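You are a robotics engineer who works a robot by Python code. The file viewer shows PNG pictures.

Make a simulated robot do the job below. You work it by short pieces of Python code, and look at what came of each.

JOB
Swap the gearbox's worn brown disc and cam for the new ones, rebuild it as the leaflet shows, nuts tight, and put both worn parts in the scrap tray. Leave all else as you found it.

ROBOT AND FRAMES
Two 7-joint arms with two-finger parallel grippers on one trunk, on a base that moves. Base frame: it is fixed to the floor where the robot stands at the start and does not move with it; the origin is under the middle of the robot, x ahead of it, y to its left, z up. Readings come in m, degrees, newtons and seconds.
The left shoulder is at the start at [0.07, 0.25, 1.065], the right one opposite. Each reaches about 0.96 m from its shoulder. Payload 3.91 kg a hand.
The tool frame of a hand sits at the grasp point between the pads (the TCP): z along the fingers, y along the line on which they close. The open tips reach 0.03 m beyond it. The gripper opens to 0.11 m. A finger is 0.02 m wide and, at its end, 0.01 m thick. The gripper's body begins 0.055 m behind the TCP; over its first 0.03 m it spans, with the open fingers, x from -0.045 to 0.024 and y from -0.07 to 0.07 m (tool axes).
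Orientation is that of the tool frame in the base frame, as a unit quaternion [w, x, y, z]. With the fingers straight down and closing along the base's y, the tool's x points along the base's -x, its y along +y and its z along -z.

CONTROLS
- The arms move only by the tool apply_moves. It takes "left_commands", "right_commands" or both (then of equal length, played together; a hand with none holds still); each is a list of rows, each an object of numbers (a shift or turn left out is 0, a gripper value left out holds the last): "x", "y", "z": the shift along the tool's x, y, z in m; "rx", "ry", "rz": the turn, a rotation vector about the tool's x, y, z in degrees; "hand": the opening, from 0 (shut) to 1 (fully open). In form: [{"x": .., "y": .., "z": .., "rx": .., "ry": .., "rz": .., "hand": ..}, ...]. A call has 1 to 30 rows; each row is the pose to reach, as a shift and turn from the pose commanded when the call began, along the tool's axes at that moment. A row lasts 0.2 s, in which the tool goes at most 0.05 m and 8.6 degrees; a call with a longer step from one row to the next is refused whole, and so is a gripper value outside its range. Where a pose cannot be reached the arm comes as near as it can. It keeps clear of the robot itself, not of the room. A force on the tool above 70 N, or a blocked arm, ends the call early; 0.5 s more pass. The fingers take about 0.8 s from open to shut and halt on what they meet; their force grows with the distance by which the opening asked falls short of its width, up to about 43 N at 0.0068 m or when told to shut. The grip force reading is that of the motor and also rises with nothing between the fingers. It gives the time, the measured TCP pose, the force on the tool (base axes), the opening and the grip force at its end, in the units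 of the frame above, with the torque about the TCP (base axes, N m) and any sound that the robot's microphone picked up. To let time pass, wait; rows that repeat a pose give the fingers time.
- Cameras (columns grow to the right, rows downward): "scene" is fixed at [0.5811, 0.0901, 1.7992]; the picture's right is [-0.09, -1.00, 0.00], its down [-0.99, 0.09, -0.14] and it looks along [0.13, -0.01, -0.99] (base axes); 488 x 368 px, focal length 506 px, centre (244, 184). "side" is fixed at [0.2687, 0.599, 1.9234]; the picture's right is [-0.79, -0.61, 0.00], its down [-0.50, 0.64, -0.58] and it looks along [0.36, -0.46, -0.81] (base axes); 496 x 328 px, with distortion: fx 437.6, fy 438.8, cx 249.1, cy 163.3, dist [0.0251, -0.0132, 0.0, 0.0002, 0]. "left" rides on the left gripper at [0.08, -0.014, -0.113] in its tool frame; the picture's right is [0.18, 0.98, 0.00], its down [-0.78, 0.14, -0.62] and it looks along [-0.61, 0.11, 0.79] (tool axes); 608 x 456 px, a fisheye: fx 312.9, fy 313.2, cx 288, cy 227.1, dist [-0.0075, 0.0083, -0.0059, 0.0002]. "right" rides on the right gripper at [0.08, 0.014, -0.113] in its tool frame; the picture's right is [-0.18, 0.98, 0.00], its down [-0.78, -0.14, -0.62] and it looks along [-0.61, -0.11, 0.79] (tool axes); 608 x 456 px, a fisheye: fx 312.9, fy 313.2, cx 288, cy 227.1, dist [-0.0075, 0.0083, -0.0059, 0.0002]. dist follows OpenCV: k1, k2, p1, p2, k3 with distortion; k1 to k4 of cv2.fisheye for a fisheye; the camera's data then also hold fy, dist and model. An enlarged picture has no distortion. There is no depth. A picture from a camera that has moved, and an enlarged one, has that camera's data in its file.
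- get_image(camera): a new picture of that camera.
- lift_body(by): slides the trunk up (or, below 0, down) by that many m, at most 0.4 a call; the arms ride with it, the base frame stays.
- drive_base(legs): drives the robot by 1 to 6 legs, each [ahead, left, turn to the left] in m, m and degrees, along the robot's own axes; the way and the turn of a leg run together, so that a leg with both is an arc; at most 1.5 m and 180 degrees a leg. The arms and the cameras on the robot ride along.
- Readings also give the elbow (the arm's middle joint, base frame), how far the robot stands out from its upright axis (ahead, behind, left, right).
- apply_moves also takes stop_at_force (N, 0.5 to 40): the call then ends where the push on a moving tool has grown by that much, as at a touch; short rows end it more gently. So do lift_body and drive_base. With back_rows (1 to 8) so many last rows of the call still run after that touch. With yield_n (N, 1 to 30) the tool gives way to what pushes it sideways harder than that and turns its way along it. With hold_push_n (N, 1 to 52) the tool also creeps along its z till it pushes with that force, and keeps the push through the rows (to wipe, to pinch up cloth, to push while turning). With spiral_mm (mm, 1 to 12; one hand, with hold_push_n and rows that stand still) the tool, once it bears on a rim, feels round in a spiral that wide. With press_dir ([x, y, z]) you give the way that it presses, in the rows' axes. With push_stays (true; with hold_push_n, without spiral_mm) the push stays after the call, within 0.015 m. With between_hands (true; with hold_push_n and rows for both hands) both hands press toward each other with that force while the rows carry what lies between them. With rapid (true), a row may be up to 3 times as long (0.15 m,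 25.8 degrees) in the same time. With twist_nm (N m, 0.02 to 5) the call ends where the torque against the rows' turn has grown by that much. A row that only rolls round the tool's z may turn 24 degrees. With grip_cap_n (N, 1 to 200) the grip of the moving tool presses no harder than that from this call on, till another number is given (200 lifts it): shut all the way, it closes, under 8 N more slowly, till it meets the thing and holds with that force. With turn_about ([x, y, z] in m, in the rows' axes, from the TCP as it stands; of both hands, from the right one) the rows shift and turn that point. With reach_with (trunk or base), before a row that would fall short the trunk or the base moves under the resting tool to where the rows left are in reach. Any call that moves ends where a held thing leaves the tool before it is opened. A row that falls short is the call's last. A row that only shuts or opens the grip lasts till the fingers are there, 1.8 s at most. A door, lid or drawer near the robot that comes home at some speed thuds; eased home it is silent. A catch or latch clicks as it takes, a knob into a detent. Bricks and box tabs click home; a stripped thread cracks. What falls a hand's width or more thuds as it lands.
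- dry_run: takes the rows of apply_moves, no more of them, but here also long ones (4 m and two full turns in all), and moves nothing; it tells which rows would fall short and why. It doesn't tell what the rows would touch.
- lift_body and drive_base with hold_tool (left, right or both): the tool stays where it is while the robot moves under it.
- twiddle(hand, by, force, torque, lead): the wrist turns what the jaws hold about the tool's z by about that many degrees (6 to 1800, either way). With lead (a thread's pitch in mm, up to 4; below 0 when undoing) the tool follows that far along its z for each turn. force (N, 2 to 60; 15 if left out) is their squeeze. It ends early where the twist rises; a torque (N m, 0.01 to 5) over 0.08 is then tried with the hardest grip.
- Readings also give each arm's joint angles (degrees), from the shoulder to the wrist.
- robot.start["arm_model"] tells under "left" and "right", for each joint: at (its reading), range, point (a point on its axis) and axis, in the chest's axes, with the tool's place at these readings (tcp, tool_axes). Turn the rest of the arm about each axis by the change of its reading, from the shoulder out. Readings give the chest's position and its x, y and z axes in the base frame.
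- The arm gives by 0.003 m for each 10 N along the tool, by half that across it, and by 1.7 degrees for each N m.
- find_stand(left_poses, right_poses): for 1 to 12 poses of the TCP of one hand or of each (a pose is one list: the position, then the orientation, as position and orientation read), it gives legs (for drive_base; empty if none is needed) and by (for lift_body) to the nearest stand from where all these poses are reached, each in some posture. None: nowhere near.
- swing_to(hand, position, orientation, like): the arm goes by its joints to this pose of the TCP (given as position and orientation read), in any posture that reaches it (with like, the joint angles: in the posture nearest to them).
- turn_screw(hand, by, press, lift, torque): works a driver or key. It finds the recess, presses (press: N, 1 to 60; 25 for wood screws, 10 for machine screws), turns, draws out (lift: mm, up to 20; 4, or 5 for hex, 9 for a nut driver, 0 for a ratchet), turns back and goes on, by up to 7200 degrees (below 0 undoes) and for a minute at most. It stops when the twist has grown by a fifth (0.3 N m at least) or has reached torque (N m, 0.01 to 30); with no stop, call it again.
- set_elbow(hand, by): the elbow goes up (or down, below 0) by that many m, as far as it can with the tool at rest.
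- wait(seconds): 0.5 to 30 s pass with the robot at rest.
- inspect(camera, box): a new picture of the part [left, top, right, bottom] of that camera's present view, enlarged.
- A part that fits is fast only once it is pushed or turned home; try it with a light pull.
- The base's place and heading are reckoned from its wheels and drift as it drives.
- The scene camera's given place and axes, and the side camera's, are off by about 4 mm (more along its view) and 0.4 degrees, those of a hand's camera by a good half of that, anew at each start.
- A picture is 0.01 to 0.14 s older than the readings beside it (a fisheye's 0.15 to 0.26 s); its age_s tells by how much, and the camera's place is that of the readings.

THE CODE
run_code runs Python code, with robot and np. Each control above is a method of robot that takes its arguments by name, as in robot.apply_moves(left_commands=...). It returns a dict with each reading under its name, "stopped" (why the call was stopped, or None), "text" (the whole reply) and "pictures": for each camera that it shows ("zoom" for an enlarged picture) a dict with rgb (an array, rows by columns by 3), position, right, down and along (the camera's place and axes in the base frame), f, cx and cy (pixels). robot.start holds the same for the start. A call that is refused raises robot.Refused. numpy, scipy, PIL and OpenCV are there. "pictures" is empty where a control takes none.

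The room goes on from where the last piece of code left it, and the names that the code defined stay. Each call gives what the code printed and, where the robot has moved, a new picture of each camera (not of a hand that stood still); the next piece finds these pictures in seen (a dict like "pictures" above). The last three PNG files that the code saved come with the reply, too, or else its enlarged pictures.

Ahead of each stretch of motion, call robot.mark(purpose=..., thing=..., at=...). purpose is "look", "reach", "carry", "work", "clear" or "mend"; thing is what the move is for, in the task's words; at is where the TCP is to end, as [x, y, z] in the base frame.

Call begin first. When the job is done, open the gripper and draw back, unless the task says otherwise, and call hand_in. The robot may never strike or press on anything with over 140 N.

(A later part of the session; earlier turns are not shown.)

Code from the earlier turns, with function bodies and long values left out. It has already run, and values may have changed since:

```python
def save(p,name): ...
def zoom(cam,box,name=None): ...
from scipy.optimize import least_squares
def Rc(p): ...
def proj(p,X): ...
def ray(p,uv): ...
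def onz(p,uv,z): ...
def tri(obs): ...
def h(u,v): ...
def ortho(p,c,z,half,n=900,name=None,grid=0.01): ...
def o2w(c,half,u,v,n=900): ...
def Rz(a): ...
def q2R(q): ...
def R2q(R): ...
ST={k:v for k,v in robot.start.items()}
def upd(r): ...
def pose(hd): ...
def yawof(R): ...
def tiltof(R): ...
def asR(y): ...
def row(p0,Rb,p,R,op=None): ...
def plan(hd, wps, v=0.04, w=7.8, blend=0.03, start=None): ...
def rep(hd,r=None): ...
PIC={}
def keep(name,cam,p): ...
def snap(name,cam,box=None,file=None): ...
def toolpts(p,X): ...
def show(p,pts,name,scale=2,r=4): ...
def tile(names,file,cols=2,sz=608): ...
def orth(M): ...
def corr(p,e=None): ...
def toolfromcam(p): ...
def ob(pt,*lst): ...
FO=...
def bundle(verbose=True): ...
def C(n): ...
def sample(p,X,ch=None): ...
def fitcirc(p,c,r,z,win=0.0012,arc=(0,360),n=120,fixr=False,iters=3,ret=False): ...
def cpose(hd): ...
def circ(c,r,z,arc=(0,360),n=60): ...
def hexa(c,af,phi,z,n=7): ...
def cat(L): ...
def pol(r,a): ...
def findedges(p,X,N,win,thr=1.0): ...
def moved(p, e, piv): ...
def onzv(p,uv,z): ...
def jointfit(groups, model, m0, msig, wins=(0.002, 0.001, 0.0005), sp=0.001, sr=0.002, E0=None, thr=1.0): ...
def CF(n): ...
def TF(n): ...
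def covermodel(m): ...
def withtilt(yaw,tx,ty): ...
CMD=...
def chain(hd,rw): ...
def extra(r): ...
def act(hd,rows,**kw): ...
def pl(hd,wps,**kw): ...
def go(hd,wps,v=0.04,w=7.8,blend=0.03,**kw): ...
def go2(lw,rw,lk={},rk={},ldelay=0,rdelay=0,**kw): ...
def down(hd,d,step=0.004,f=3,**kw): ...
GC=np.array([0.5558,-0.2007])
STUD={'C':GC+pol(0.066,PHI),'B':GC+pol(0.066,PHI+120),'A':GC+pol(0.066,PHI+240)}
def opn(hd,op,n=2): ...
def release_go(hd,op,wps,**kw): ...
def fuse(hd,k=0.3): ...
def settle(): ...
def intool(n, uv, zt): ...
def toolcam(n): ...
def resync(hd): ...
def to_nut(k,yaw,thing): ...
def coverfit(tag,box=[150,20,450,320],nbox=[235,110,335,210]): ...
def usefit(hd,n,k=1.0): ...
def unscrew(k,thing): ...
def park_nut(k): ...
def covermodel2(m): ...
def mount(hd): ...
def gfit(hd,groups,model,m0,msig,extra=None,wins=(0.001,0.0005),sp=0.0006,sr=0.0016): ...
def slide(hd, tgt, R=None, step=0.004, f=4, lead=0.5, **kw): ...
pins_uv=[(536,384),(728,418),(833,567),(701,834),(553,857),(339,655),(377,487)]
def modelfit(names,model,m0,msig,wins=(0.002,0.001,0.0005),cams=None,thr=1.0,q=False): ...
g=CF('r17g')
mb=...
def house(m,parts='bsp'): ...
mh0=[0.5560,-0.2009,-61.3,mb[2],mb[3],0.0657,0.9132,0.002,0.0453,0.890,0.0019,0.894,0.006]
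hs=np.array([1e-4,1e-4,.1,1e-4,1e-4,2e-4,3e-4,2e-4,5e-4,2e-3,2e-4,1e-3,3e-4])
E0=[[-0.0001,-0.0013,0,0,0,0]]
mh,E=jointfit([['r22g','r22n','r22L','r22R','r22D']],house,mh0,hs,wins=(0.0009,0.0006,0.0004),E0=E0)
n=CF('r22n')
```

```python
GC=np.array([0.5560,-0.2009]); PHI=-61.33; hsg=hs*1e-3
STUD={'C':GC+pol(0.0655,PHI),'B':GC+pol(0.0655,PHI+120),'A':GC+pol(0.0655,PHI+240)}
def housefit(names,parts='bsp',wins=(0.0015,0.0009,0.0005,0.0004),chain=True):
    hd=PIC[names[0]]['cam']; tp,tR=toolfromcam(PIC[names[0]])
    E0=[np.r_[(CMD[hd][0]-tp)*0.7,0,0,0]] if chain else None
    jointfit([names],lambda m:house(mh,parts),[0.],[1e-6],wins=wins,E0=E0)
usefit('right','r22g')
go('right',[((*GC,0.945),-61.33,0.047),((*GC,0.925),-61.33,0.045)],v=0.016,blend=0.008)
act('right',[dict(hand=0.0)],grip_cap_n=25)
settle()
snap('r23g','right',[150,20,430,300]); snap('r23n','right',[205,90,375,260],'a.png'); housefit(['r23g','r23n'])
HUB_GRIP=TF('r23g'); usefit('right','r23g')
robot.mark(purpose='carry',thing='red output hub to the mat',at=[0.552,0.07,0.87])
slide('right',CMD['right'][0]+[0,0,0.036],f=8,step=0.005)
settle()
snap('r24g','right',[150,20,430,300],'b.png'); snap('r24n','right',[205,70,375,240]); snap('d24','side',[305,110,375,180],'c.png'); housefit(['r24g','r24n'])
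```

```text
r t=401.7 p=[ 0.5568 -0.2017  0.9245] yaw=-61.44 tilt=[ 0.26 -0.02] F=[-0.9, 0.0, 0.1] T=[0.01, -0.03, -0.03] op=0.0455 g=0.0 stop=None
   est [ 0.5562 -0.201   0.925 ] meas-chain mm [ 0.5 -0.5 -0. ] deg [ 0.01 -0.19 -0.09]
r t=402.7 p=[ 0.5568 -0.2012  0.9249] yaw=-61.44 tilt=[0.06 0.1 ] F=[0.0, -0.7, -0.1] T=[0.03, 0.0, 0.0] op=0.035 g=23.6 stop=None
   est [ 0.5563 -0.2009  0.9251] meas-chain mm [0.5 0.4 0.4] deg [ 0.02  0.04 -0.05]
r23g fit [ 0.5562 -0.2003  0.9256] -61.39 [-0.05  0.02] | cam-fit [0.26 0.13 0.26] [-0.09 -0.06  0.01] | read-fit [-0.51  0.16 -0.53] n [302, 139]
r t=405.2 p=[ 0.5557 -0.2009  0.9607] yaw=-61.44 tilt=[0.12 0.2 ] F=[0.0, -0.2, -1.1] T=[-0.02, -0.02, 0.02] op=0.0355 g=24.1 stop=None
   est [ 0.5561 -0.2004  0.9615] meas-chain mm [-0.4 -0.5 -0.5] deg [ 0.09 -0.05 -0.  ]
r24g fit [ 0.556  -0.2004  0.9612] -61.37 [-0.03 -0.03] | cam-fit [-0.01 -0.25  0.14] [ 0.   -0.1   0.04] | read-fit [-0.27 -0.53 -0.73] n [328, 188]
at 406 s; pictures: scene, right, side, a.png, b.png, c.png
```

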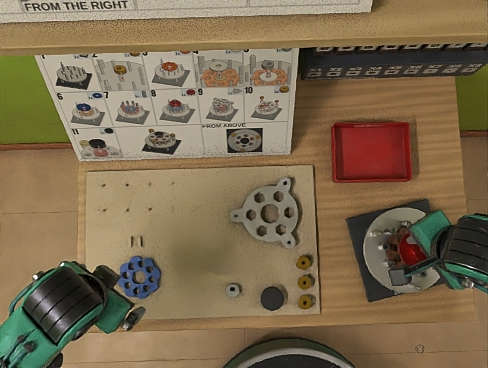

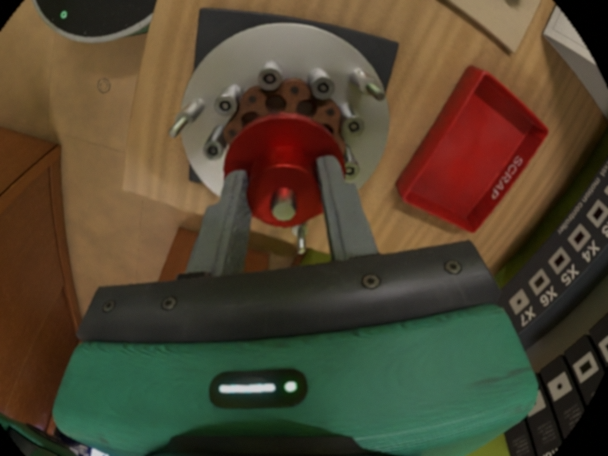

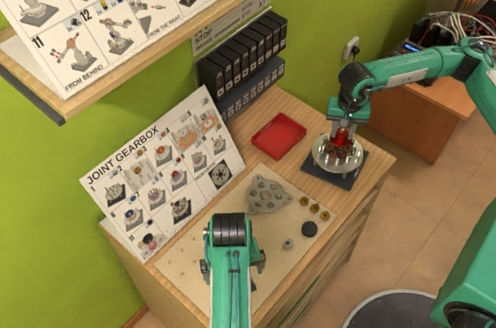

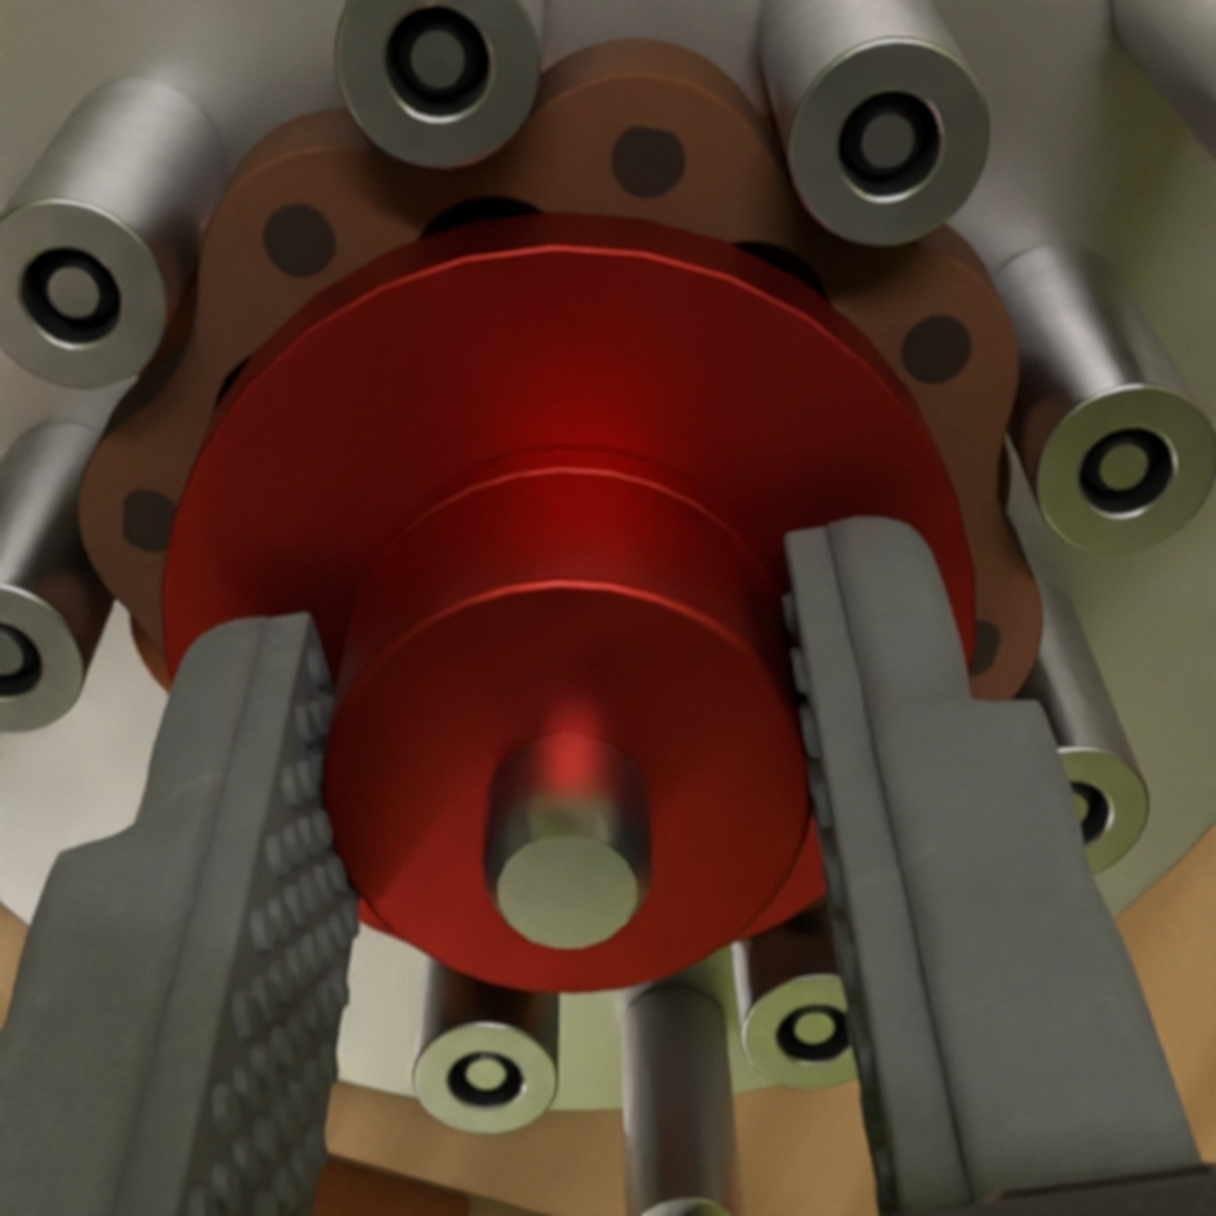

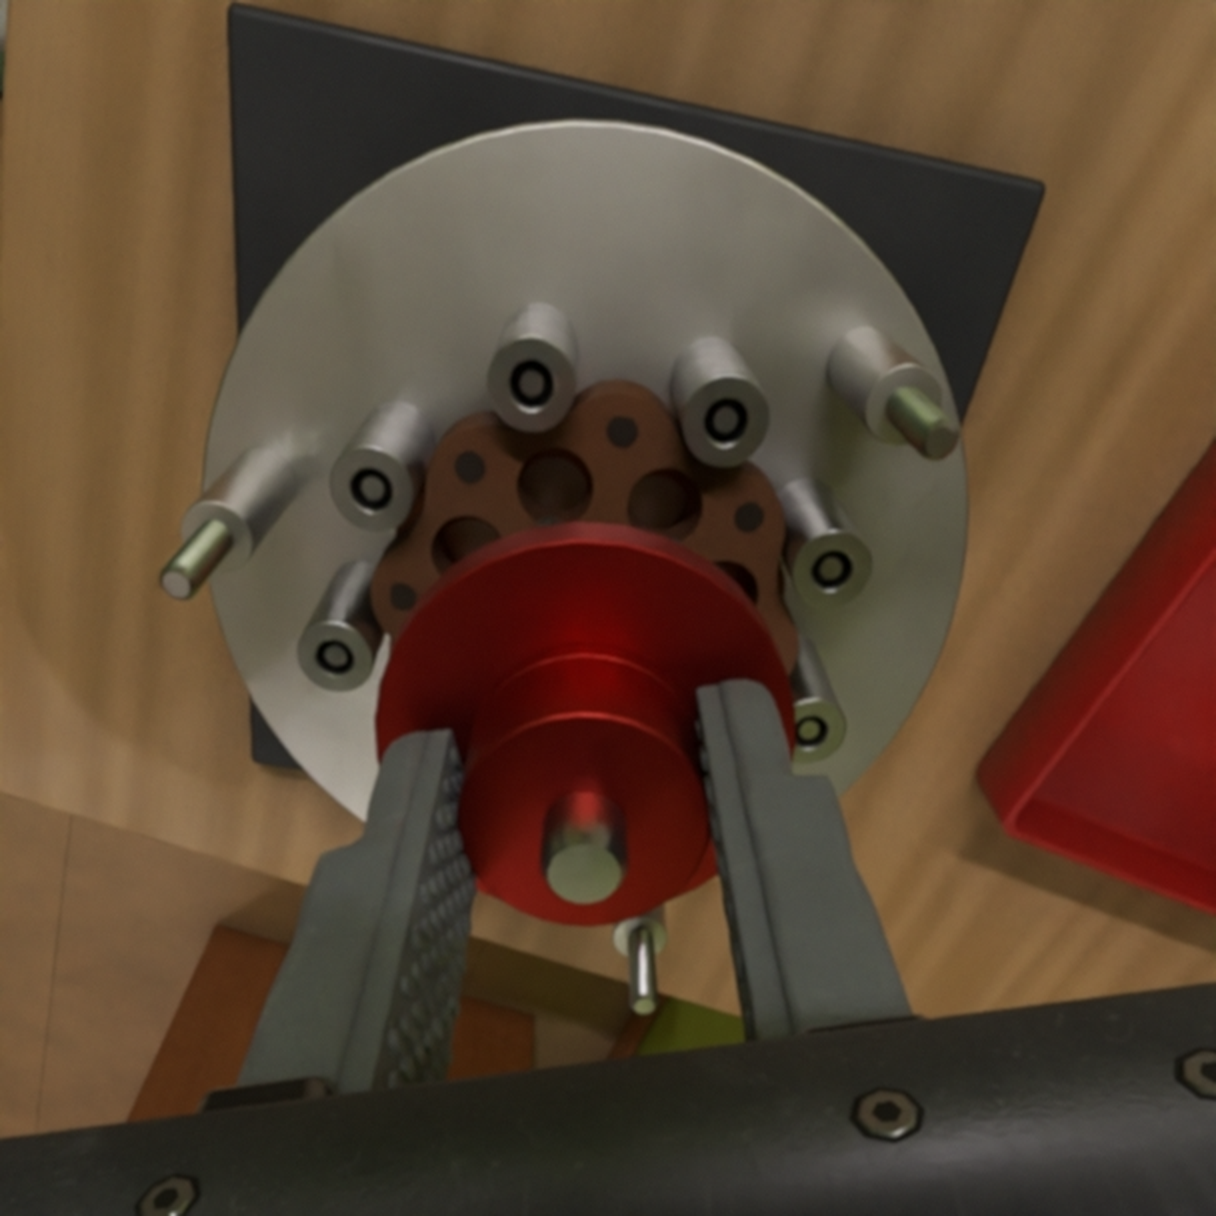

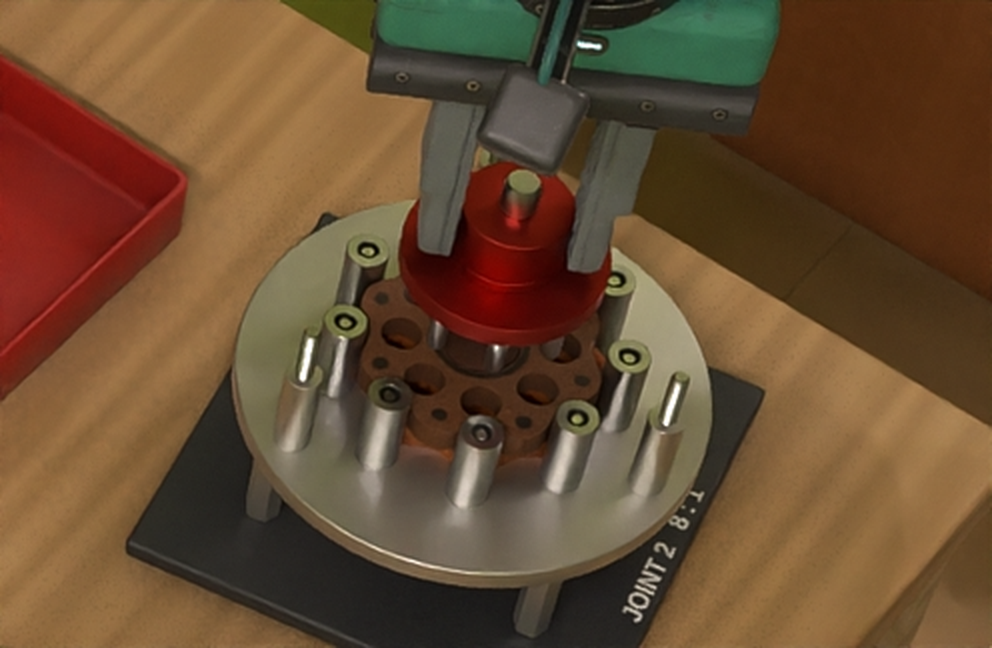

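```python
usefit('right','r24g'); HUBP=np.array([0.553,0.070]); p=CMD['right'][0]
go('right',[((p[0],p[1],1.005),-61.33),((0.553,0.0,1.0),-61.33),((*HUBP,0.95),-61.33),((*HUBP,0.881),-61.33)],blend=0.02)
r=down('right',0.02,step=0.003,f=2.5); assert r['stopped']
HUB_AT=[CMD['right'][0].copy(),CMD['right'][1].copy()]
snap('r25n','right',[205,90,375,260],'a.png'); snap('d25','side',[270,185,330,245],'b.png'); snap('s25g','scene',[362,205,452,295],'c.png');
```

```text
r t=409.2 p=[0.5541 0.0692 0.8808] yaw=-61.44 tilt=[0.22 0.14] F=[-0.4, 0.4, -3.0] T=[-0.01, -0.01, -0.01] op=0.0355 g=23.9 stop=None
   est [0.5533 0.0701 0.8809] meas-chain mm [ 1.   0.3 -0.2] deg [ 0.1  -0.07 -0.07]
r t=410.7 p=[0.5538 0.0695 0.8721] yaw=-61.34 tilt=[ 0.04 -0.16] F=[-0.6, 0.0, -0.6] T=[-0.02, 0.02, -0.03] op=0.0355 g=23.5 stop=stopped in row 5 (right hand): the force on the tool changed by as much as was asked; the commanded pose now lies on the row's line, as far along as the tool got
  > stopped in row 5 (right hand): the force on the tool changed by as much as was asked; the commanded pose now lies on the row's line, as far along as the tool got
   est [0.5539 0.0702 0.8719] meas-chain mm [ 0.6  0.1 11. ] deg [-0.09  0.02  0.02]
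at 411 s; pictures: scene, right, side, a.png, b.png, c.png
```

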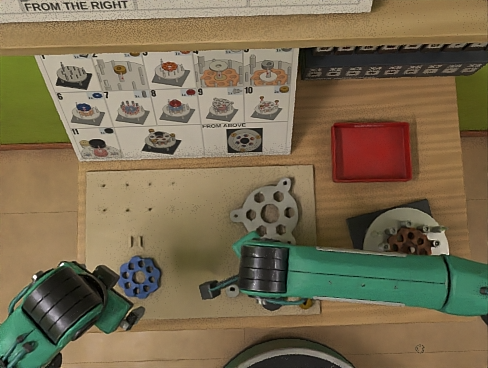

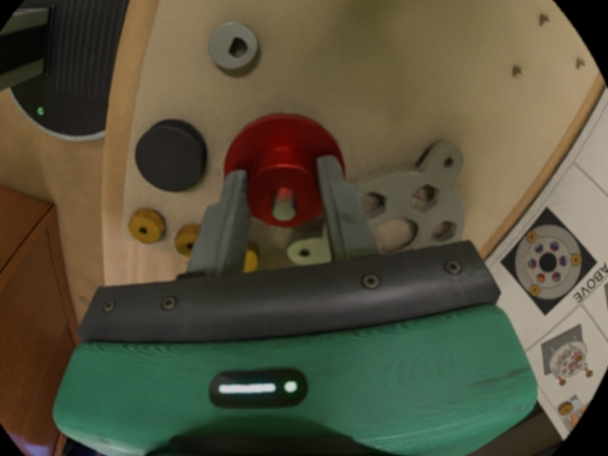

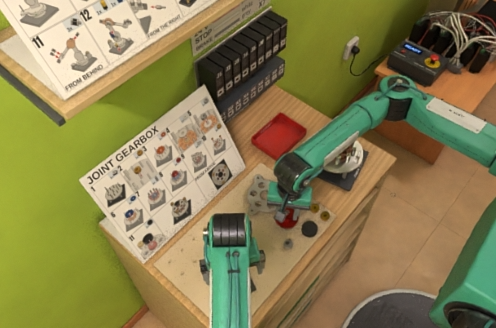

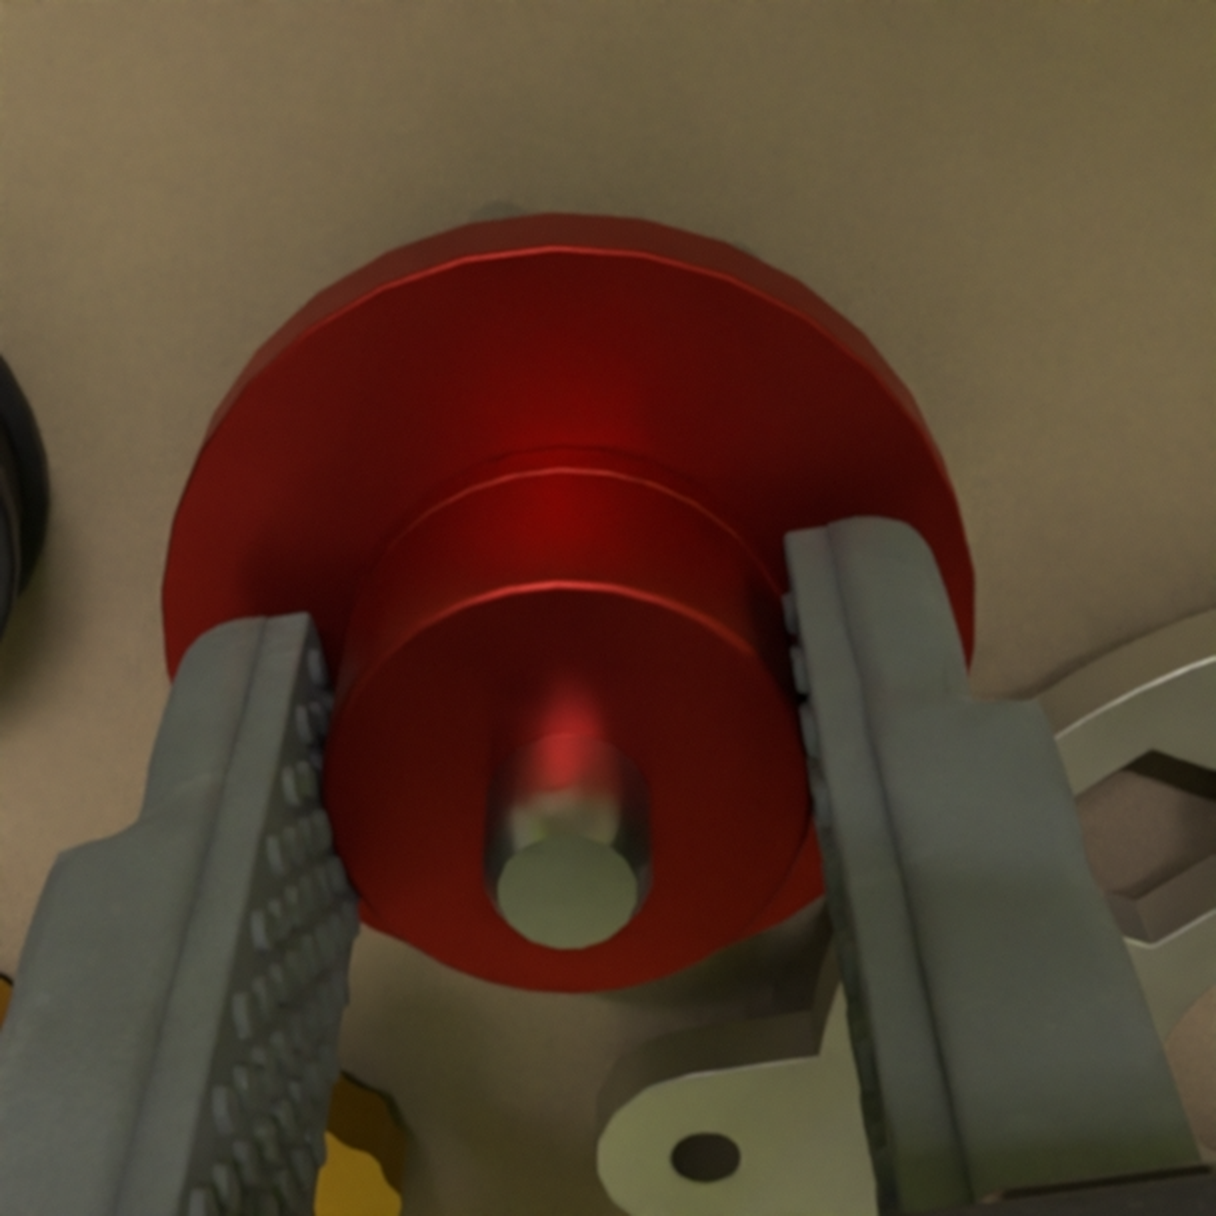

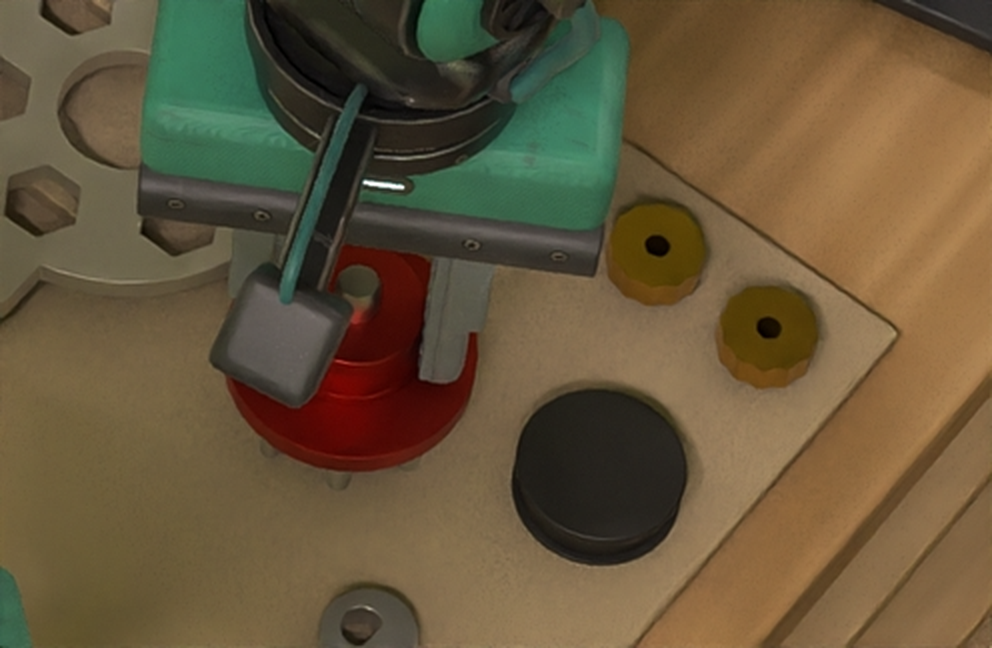

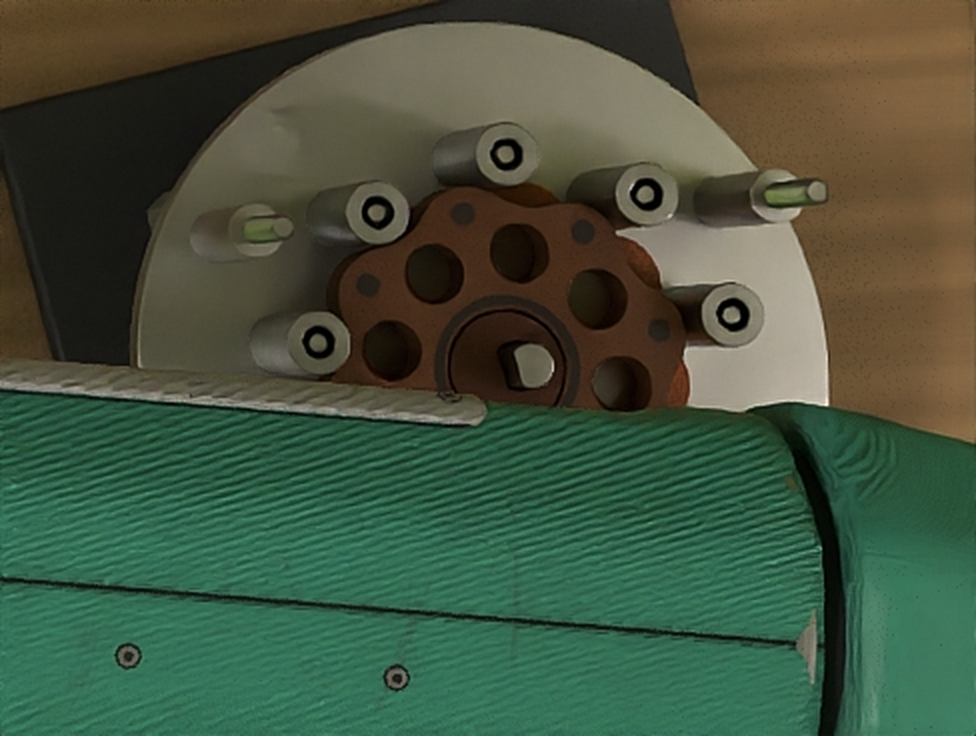

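```python
def cyc(R,rr,e,n=160):
    t=np.linspace(0,2*np.pi,n,endpoint=False)
    P=np.stack([R*np.cos(t)+e*np.cos(9*t),R*np.sin(t)+e*np.sin(9*t)],1)
    T=np.stack([-R*np.sin(t)-9*e*np.sin(9*t),R*np.cos(t)+9*e*np.cos(9*t)],1); N=np.stack([T[:,1],-T[:,0]],1); N/=np.linalg.norm(N,axis=1,keepdims=True)
    return P-rr*N,N     # a lobe tip at angle 0
def disc(m,parts='ohc'):
    cx,cy,z,phi,R,rr,e,Rh,rh,rc=m; c=np.array([cx,cy]); L=[]
    if 'o' in parts:
        P,N=cyc(R,rr,e); M=Rz(phi)[:2,:2]; L.append((np.c_[P@M.T+c,np.full(len(P),z)],np.c_[N@M.T,np.zeros(len(P))]))
    if 'h' in parts: L+=[circ(c+pol(Rh,phi+22.5+45*k),rh,z,n=24) for k in range(8)]
    if 'c' in parts: L.append(circ(c,rc,z,n=48))
    return cat(L)
c=C('l1c'); 
c0=onz(C('l1d'),h(535,935),0.818); tip=onz(C('l1d'),h(560,645),0.818); ph=np.degrees(np.arctan2(*(tip-c0)[1::-1])); print(c0,ph)
md=modelfit(['l1c'],disc,[c0[0],c0[1],0.818,ph,0.0455,0.0075,0.003,0.0256,0.0068,0.0133],[.003,.003,1e-5,5,.002,.002,.001,.002,.001,.001],wins=(0.002,0.001,0.0005,0.0003))
show(C('l1c'),disc(md)[0],'a.png',r=2)
g=CF('r24g'); D=onz(g,[h(622,431),h(469,467),h(749,517),h(402,597)],0.882); print(D)
s=least_squares(lambda x:np.linalg.norm(D[:,:2]-x[:2],axis=1)-x[2],[*GC,0.033]); print(s.x,s.x[:2]-GC,np.degrees(np.arctan2(*(D[:,:2]-s.x[:2]).T[::-1])))
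d=D[0,:2]-s.x[:2]
mw=modelfit(['r24n','r23n','r22n'],lambda m:disc(np.r_[m,md[4:]],'oh'),[*s.x[:2],0.882,np.degrees(np.arctan2(d[1],d[0]))],[.002,.002,.003,2],wins=(0.0012,0.0007,0.0004),thr=0.5)
print(mw[:2]-GC,np.linalg.norm(mw[:2]-GC),np.degrees(np.arctan2(*(mw[:2]-GC)[::-1])))
show(CF('r24n'),disc(np.r_[mw,md[4:]])[0],'b.png',r=2)
ortho(C('s25g'),GC,0.882,0.05,name='c.png');
```

```text
[0.5474 0.2986 0.818 ] 144.48903968798678
  fit [  0.548    0.2984   0.818  143.6458   0.046    0.008    0.0025   0.0254   0.0067   0.013 ] n 400 inl 393
[[ 0.5506 -0.1646  0.882 ]
 [ 0.5278 -0.1782  0.882 ]
 [ 0.5764 -0.1707  0.882 ]
 [ 0.5217 -0.204   0.882 ]]
[ 0.5558 -0.1987  0.0346] [-0.0002  0.0022] [  98.7024  143.8544   53.6565 -171.041 ]
  fit [ 0.5559 -0.1988  0.8815 98.7133] n 927 inl 497
[-0.0001  0.0021] 0.0021209636628589552 93.70926240360684
at 411 s; pictures: a.png, b.png, c.png
```

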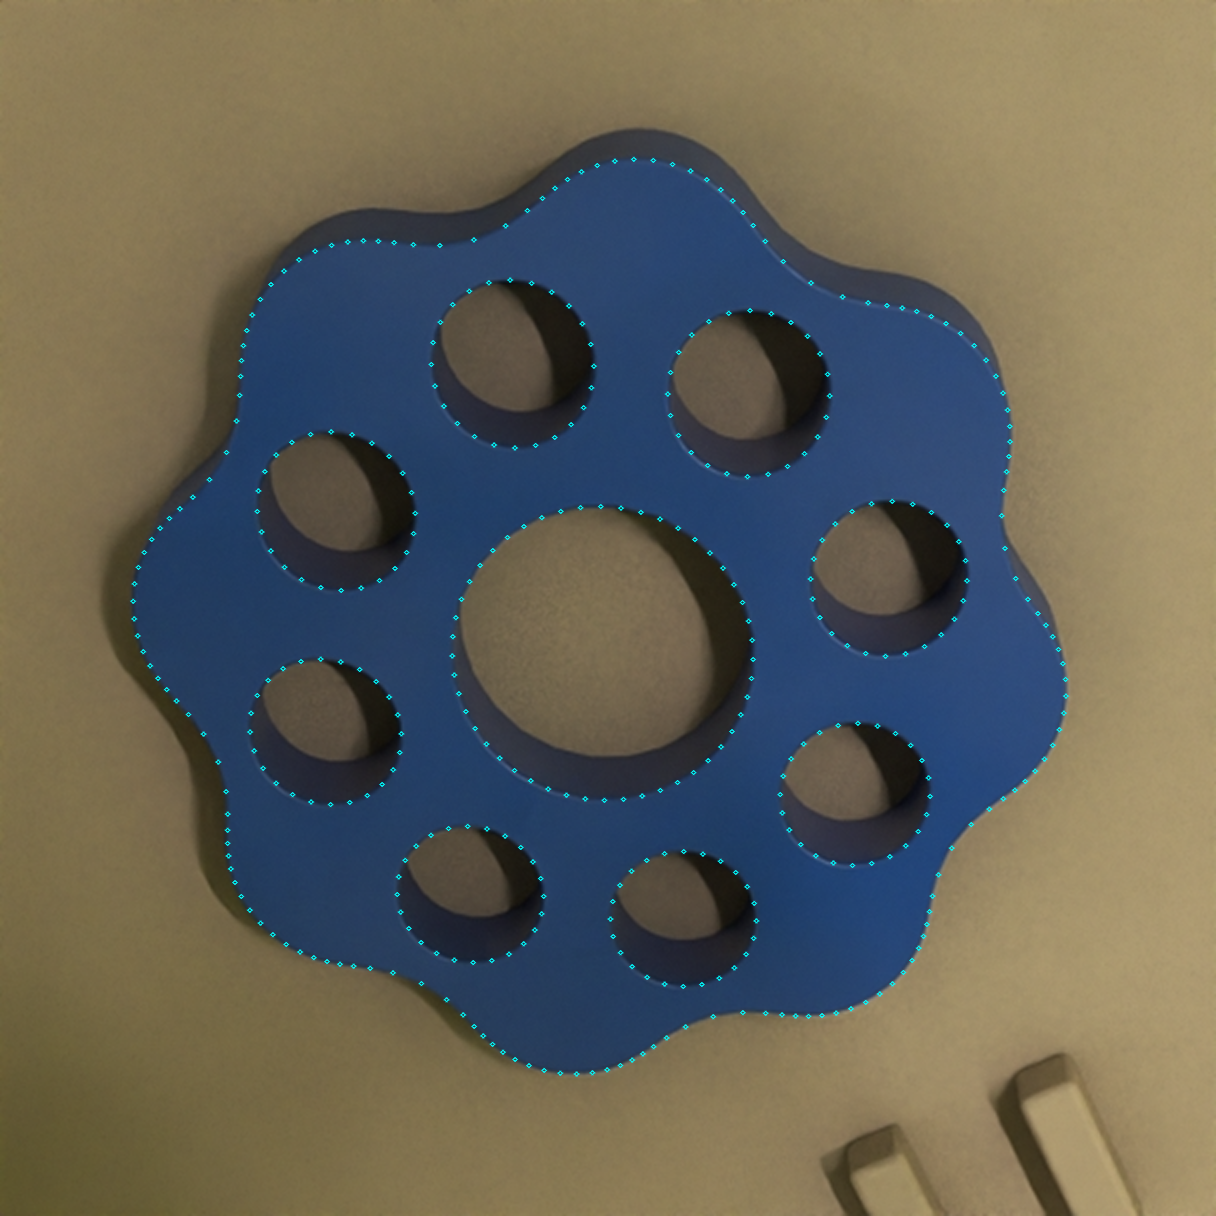

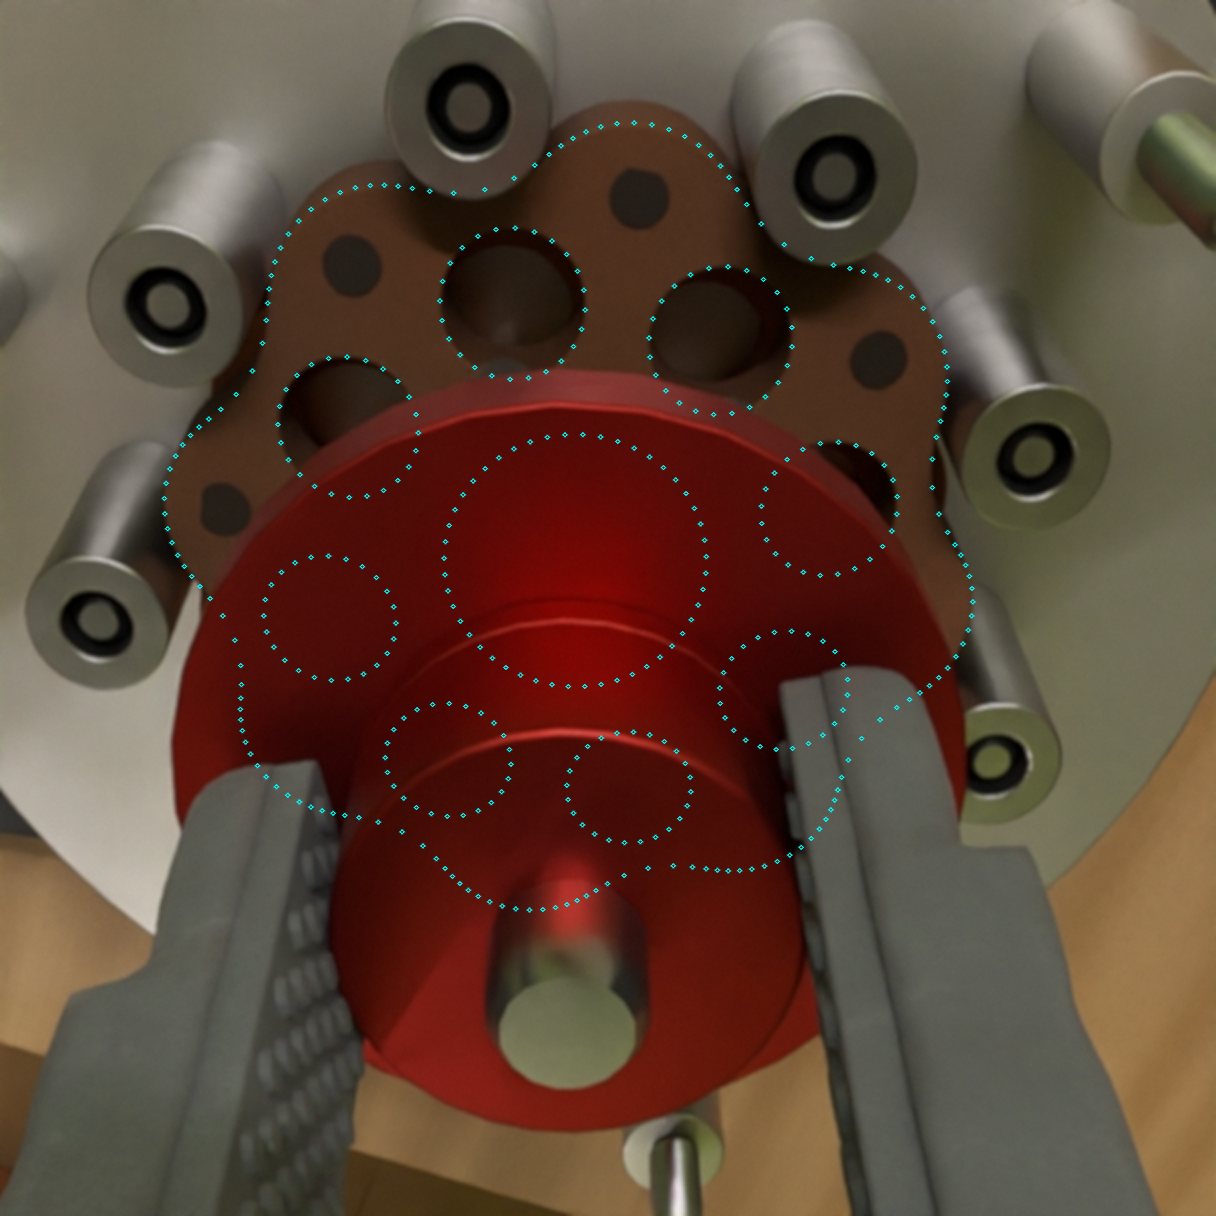

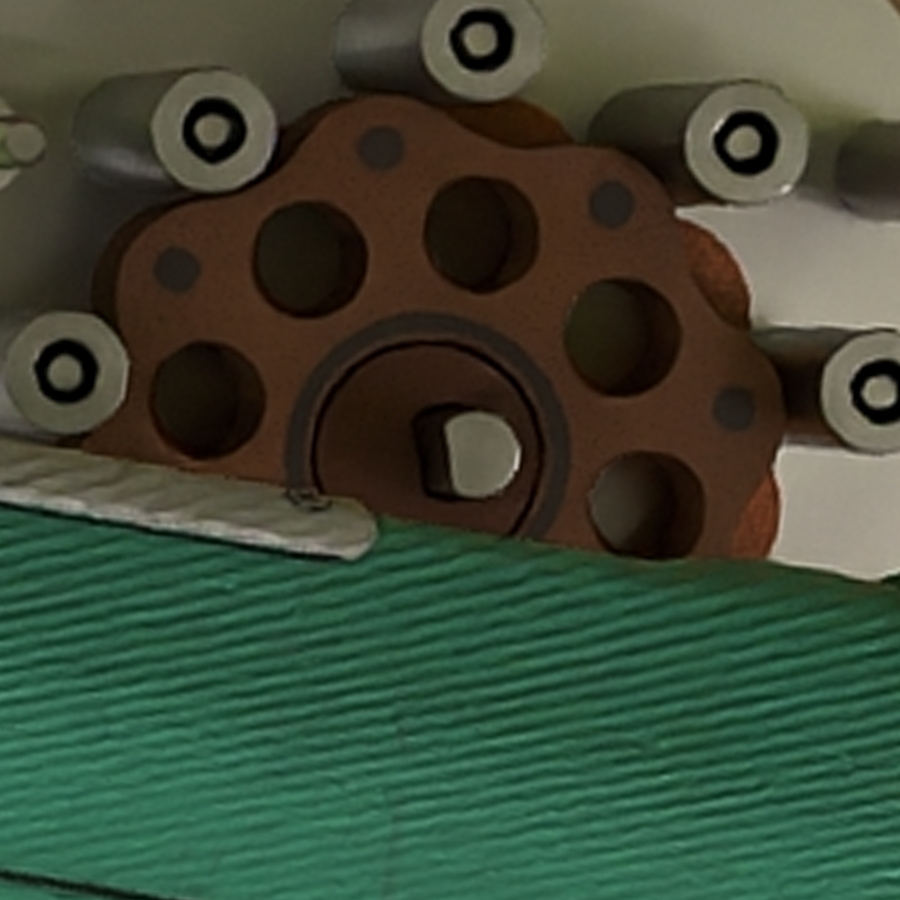

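```python
RP=0.0457
def ROL(a): return GC+pol(RP,a)
ROLS=[38.67,-1.33,198.67,158.67]
def rolyaw(a): return ((a-90)+180)%180-180
print([rolyaw(a) for a in ROLS])
robot.mark(purpose='clear',thing='red output hub',at=[0.46,-0.42,1.0])
act('right',[dict(hand=0.046/0.11)])
snap('r26n','right',[205,90,375,260])
p=CMD['right'][0]
rw=[((p[0],p[1],0.975),-61.33,0.046),((0.50,-0.2,1.0),-61.33,0.046),((0.46,-0.43,1.0),-61.33,0.046)]
lw=[((*ROL(38.67),0.985),-51.33,0.03),((*ROL(38.67),0.945),-51.33,0.024)]
print(robot.dry_run(right_commands=pl('right',rw))['text'][:300])
print(len(pl('right',rw)),len(pl('left',lw)))
robot.mark(purpose='reach',thing='first roller beside the worn disc',at=[*ROL(38.67),0.914])
go2(lw,rw,ldelay=5)
settle(); print(ST['left_joint angles'],ST['left_elbow'])
snap('l2g','left',[120,20,420,320],'a.png'); snap('l2n','left',[190,70,360,240],'b.png');
```

```text
[-51.329999999999984, -91.33, -71.33000000000004, -111.33000000000001]
r t=411.4 p=[0.5538 0.0694 0.8721] yaw=-61.34 tilt=[ 0.04 -0.16] F=[-0.2, -0.1, -0.7] T=[0.0, 0.02, -0.01] op=0.0458 g=0.1 stop=None
   est [0.5539 0.0702 0.8719] meas-chain mm [-0.  -0.1 -0. ] deg [-0.09  0.04  0.01]
every row is in reach
18 16
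l t=416.9 p=[ 0.5937 -0.1692  0.9446] yaw=-51.34 tilt=[-0.31  0.15] F=[0.8, 0.4, 0.0] T=[-0.03, 0.0, 0.01] op=0.0234 g=0.0 stop=None
   est [ 0.5922 -0.1717  0.9447] meas-chain mm [ 1.7  2.3 -1. ] deg [ 0.14  0.3  -0.01]
r t=416.9 p=[ 0.4614 -0.4304  1.0009] yaw=-61.34 tilt=[0. 0.] F=[0.8, -0.4, 0.2] T=[-0.03, -0.03, 0.0] op=0.0458 g=0.1 stop=None
   est [ 0.4603 -0.4303  1.0002] meas-chain mm [ 1.  -1.   0.6] deg [-0.04  0.01 -0.03]
[87.1, -8.0, -78.2, 66.0, 82.4, -100.0, 21.6] [0.4644, 0.1761, 1.073]
at 417 s; pictures: scene, right, left, side, a.png, b.png
```

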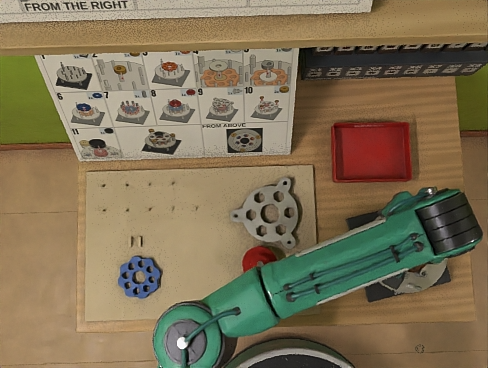

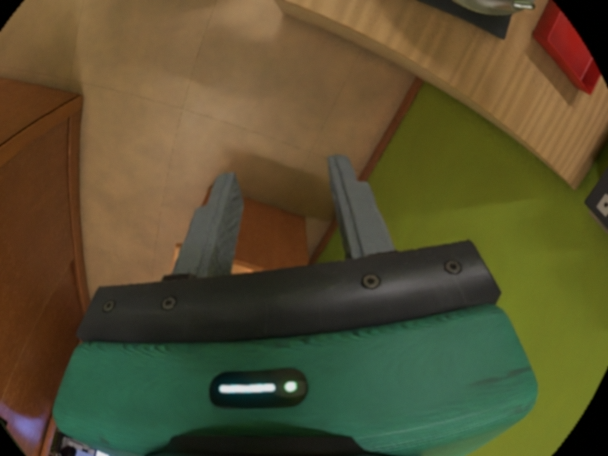

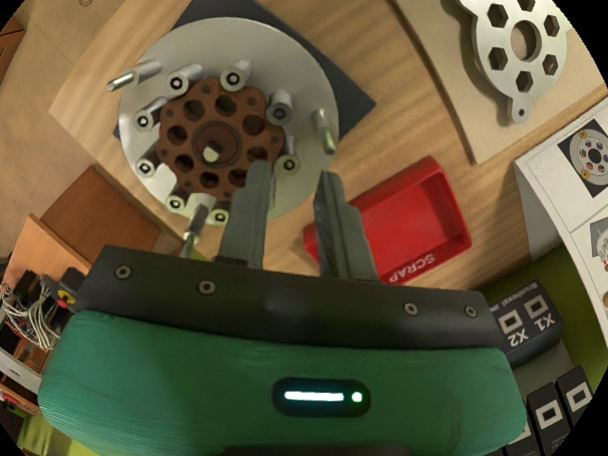

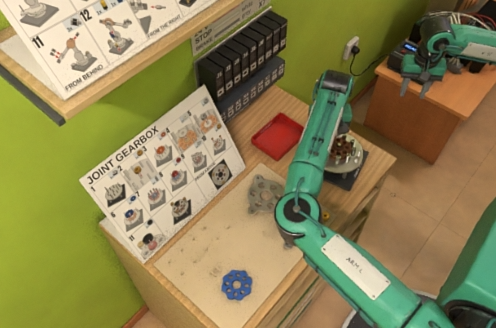

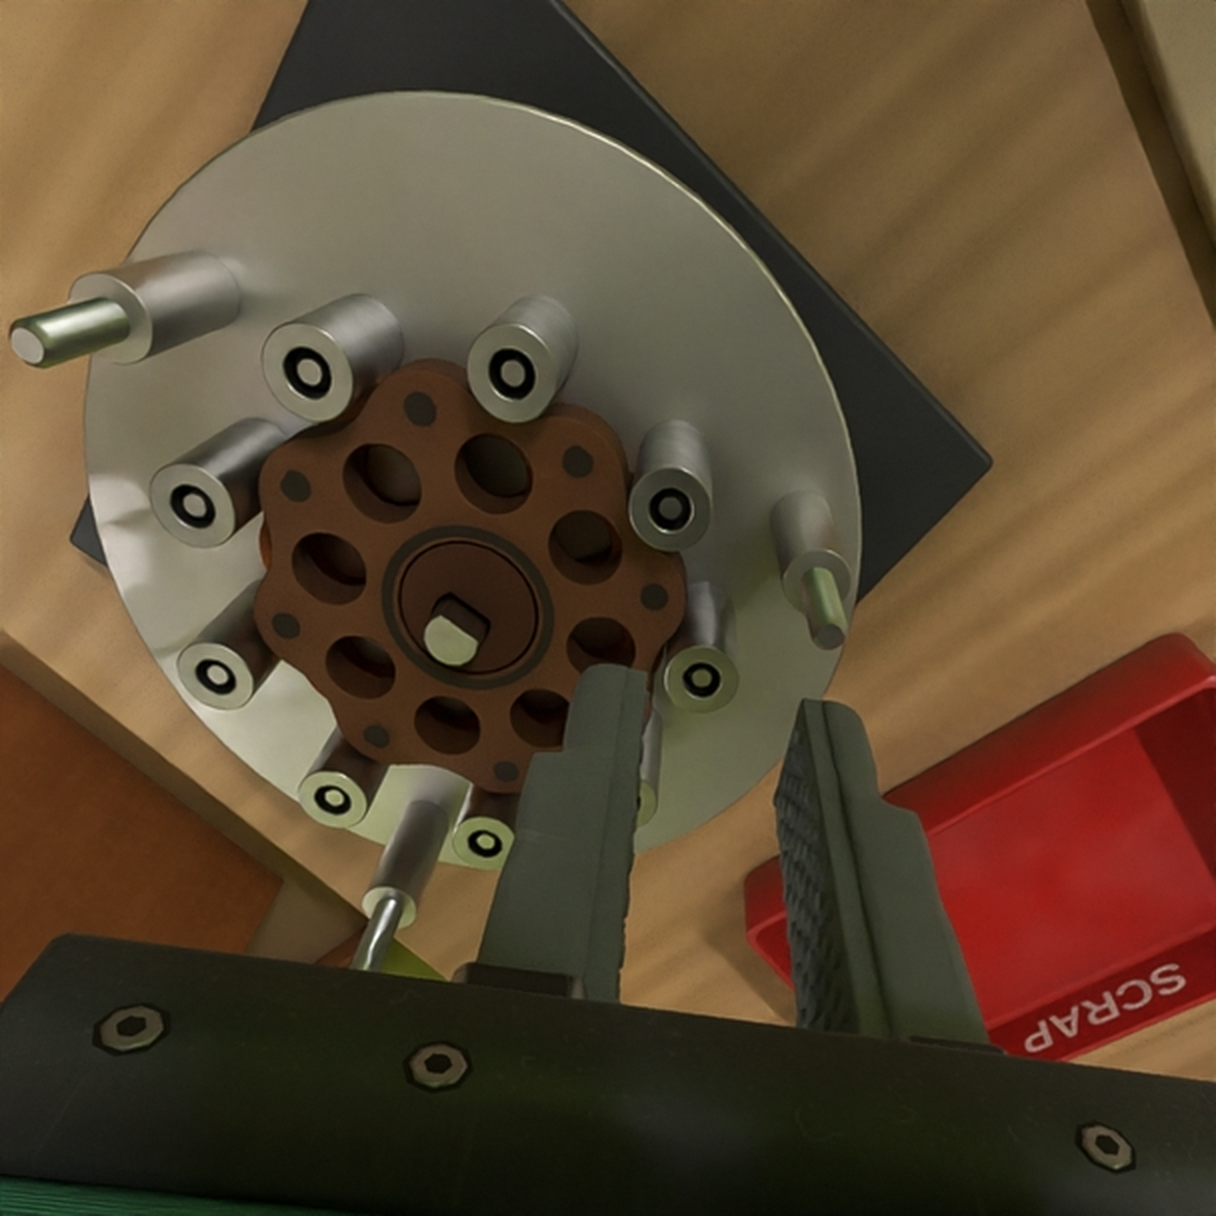

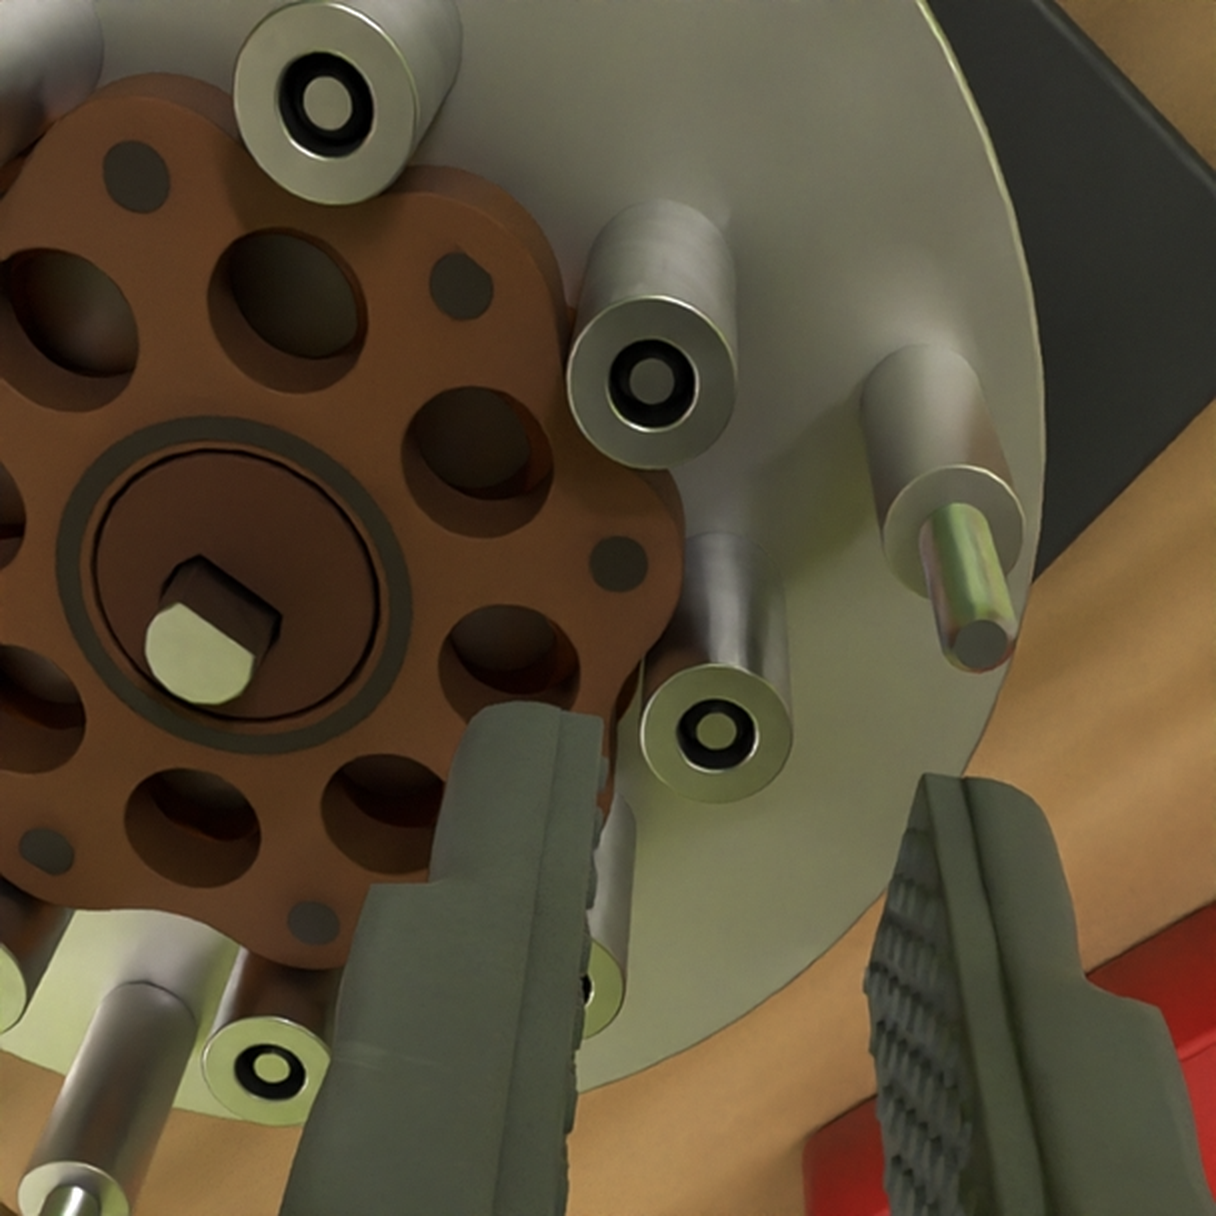

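```python
snap('l2f','left',[235,145,345,255],'c.png'); snap('l2d','left',[150,70,290,210])
FO+=[('l2n',1,-1,h(603,716)),('l2n',1,1,h(923,773))]
c=C('l2g'); obs=[((513,373),118.67),((309,372),158.67),((193,504),198.67),((213,676),238.67),((333,799),278.67),((484,843),318.67),((701,679),38.67),((671,507),78.67)]
piv=toolfromcam(PIC['l2g'])[0]
def res(e):
    q=moved(c,e,piv); r=[(onz(q,h(*u),mh[9])[:2]-GC-pol(mh[8],a))/1e-4 for u,a in obs]+[(onz(q,h(*u),mh[6])[:2]-GC-pol(mh[5],a))/1e-4 for u,a in[((28,347),178.67),((828,634),58.67)]]
    return np.r_[np.ravel(r),e[:3]/0.003,e[3:]/0.005]
s=least_squares(res,np.zeros(6),x_scale=1e-3); print(s.x[:3]*1e3,np.degrees(s.x[3:]),np.round(s.fun[:20],1))
jointfit([['l2g','l2n','l2d']],lambda m:house(mh),[0.],[1e-6],wins=(0.0008,0.0005,0.0004),E0=[s.x],sp=0.003,sr=0.005)
show(CF('l2g'),house(mh)[0],'a.png',r=1)
m_,ce,E,piv_=gfit('left',[['l2g','l2n','l2d']],lambda m:house(mh),[0.],[1e-6])
print(piv_[0]+E[0,:3])
```

```text
[ 0.0442 -0.4009  0.0855] [ 0.6897 -0.2169  0.0943] [ 0.5  1.   0.4  0.2 -1.3  1.8 -2.5 -3.6  0.7  1.5 -0.  -0.5  1.9 -0.6  0.4  3.1  2.9 -1.4 -2.8 -1.4]
l2g fit [ 0.5921 -0.1704  0.9436] -51.29 [-0.14  0.36] | cam-fit [-0.09  0.05  0.11] [-0.12  0.17 -0.  ] | read-fit [ 0.14  0.16 -0.34] n [346, 167, 113]
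CE old [-1.4171 -1.6809  4.8235] [-0.1154  0.4876  0.3482] new [-2.2915 -1.8265  4.3114] [-0.0698  0.2221  0.2642] pad [ 0.8784  0.0318 -0.2945]
l2g [ 0.33 -0.13 -0.22] [ 0.   -0.01 -0.06]
[ 0.5924 -0.1704  0.9433]
at 417 s; pictures: c.png, a.png
```

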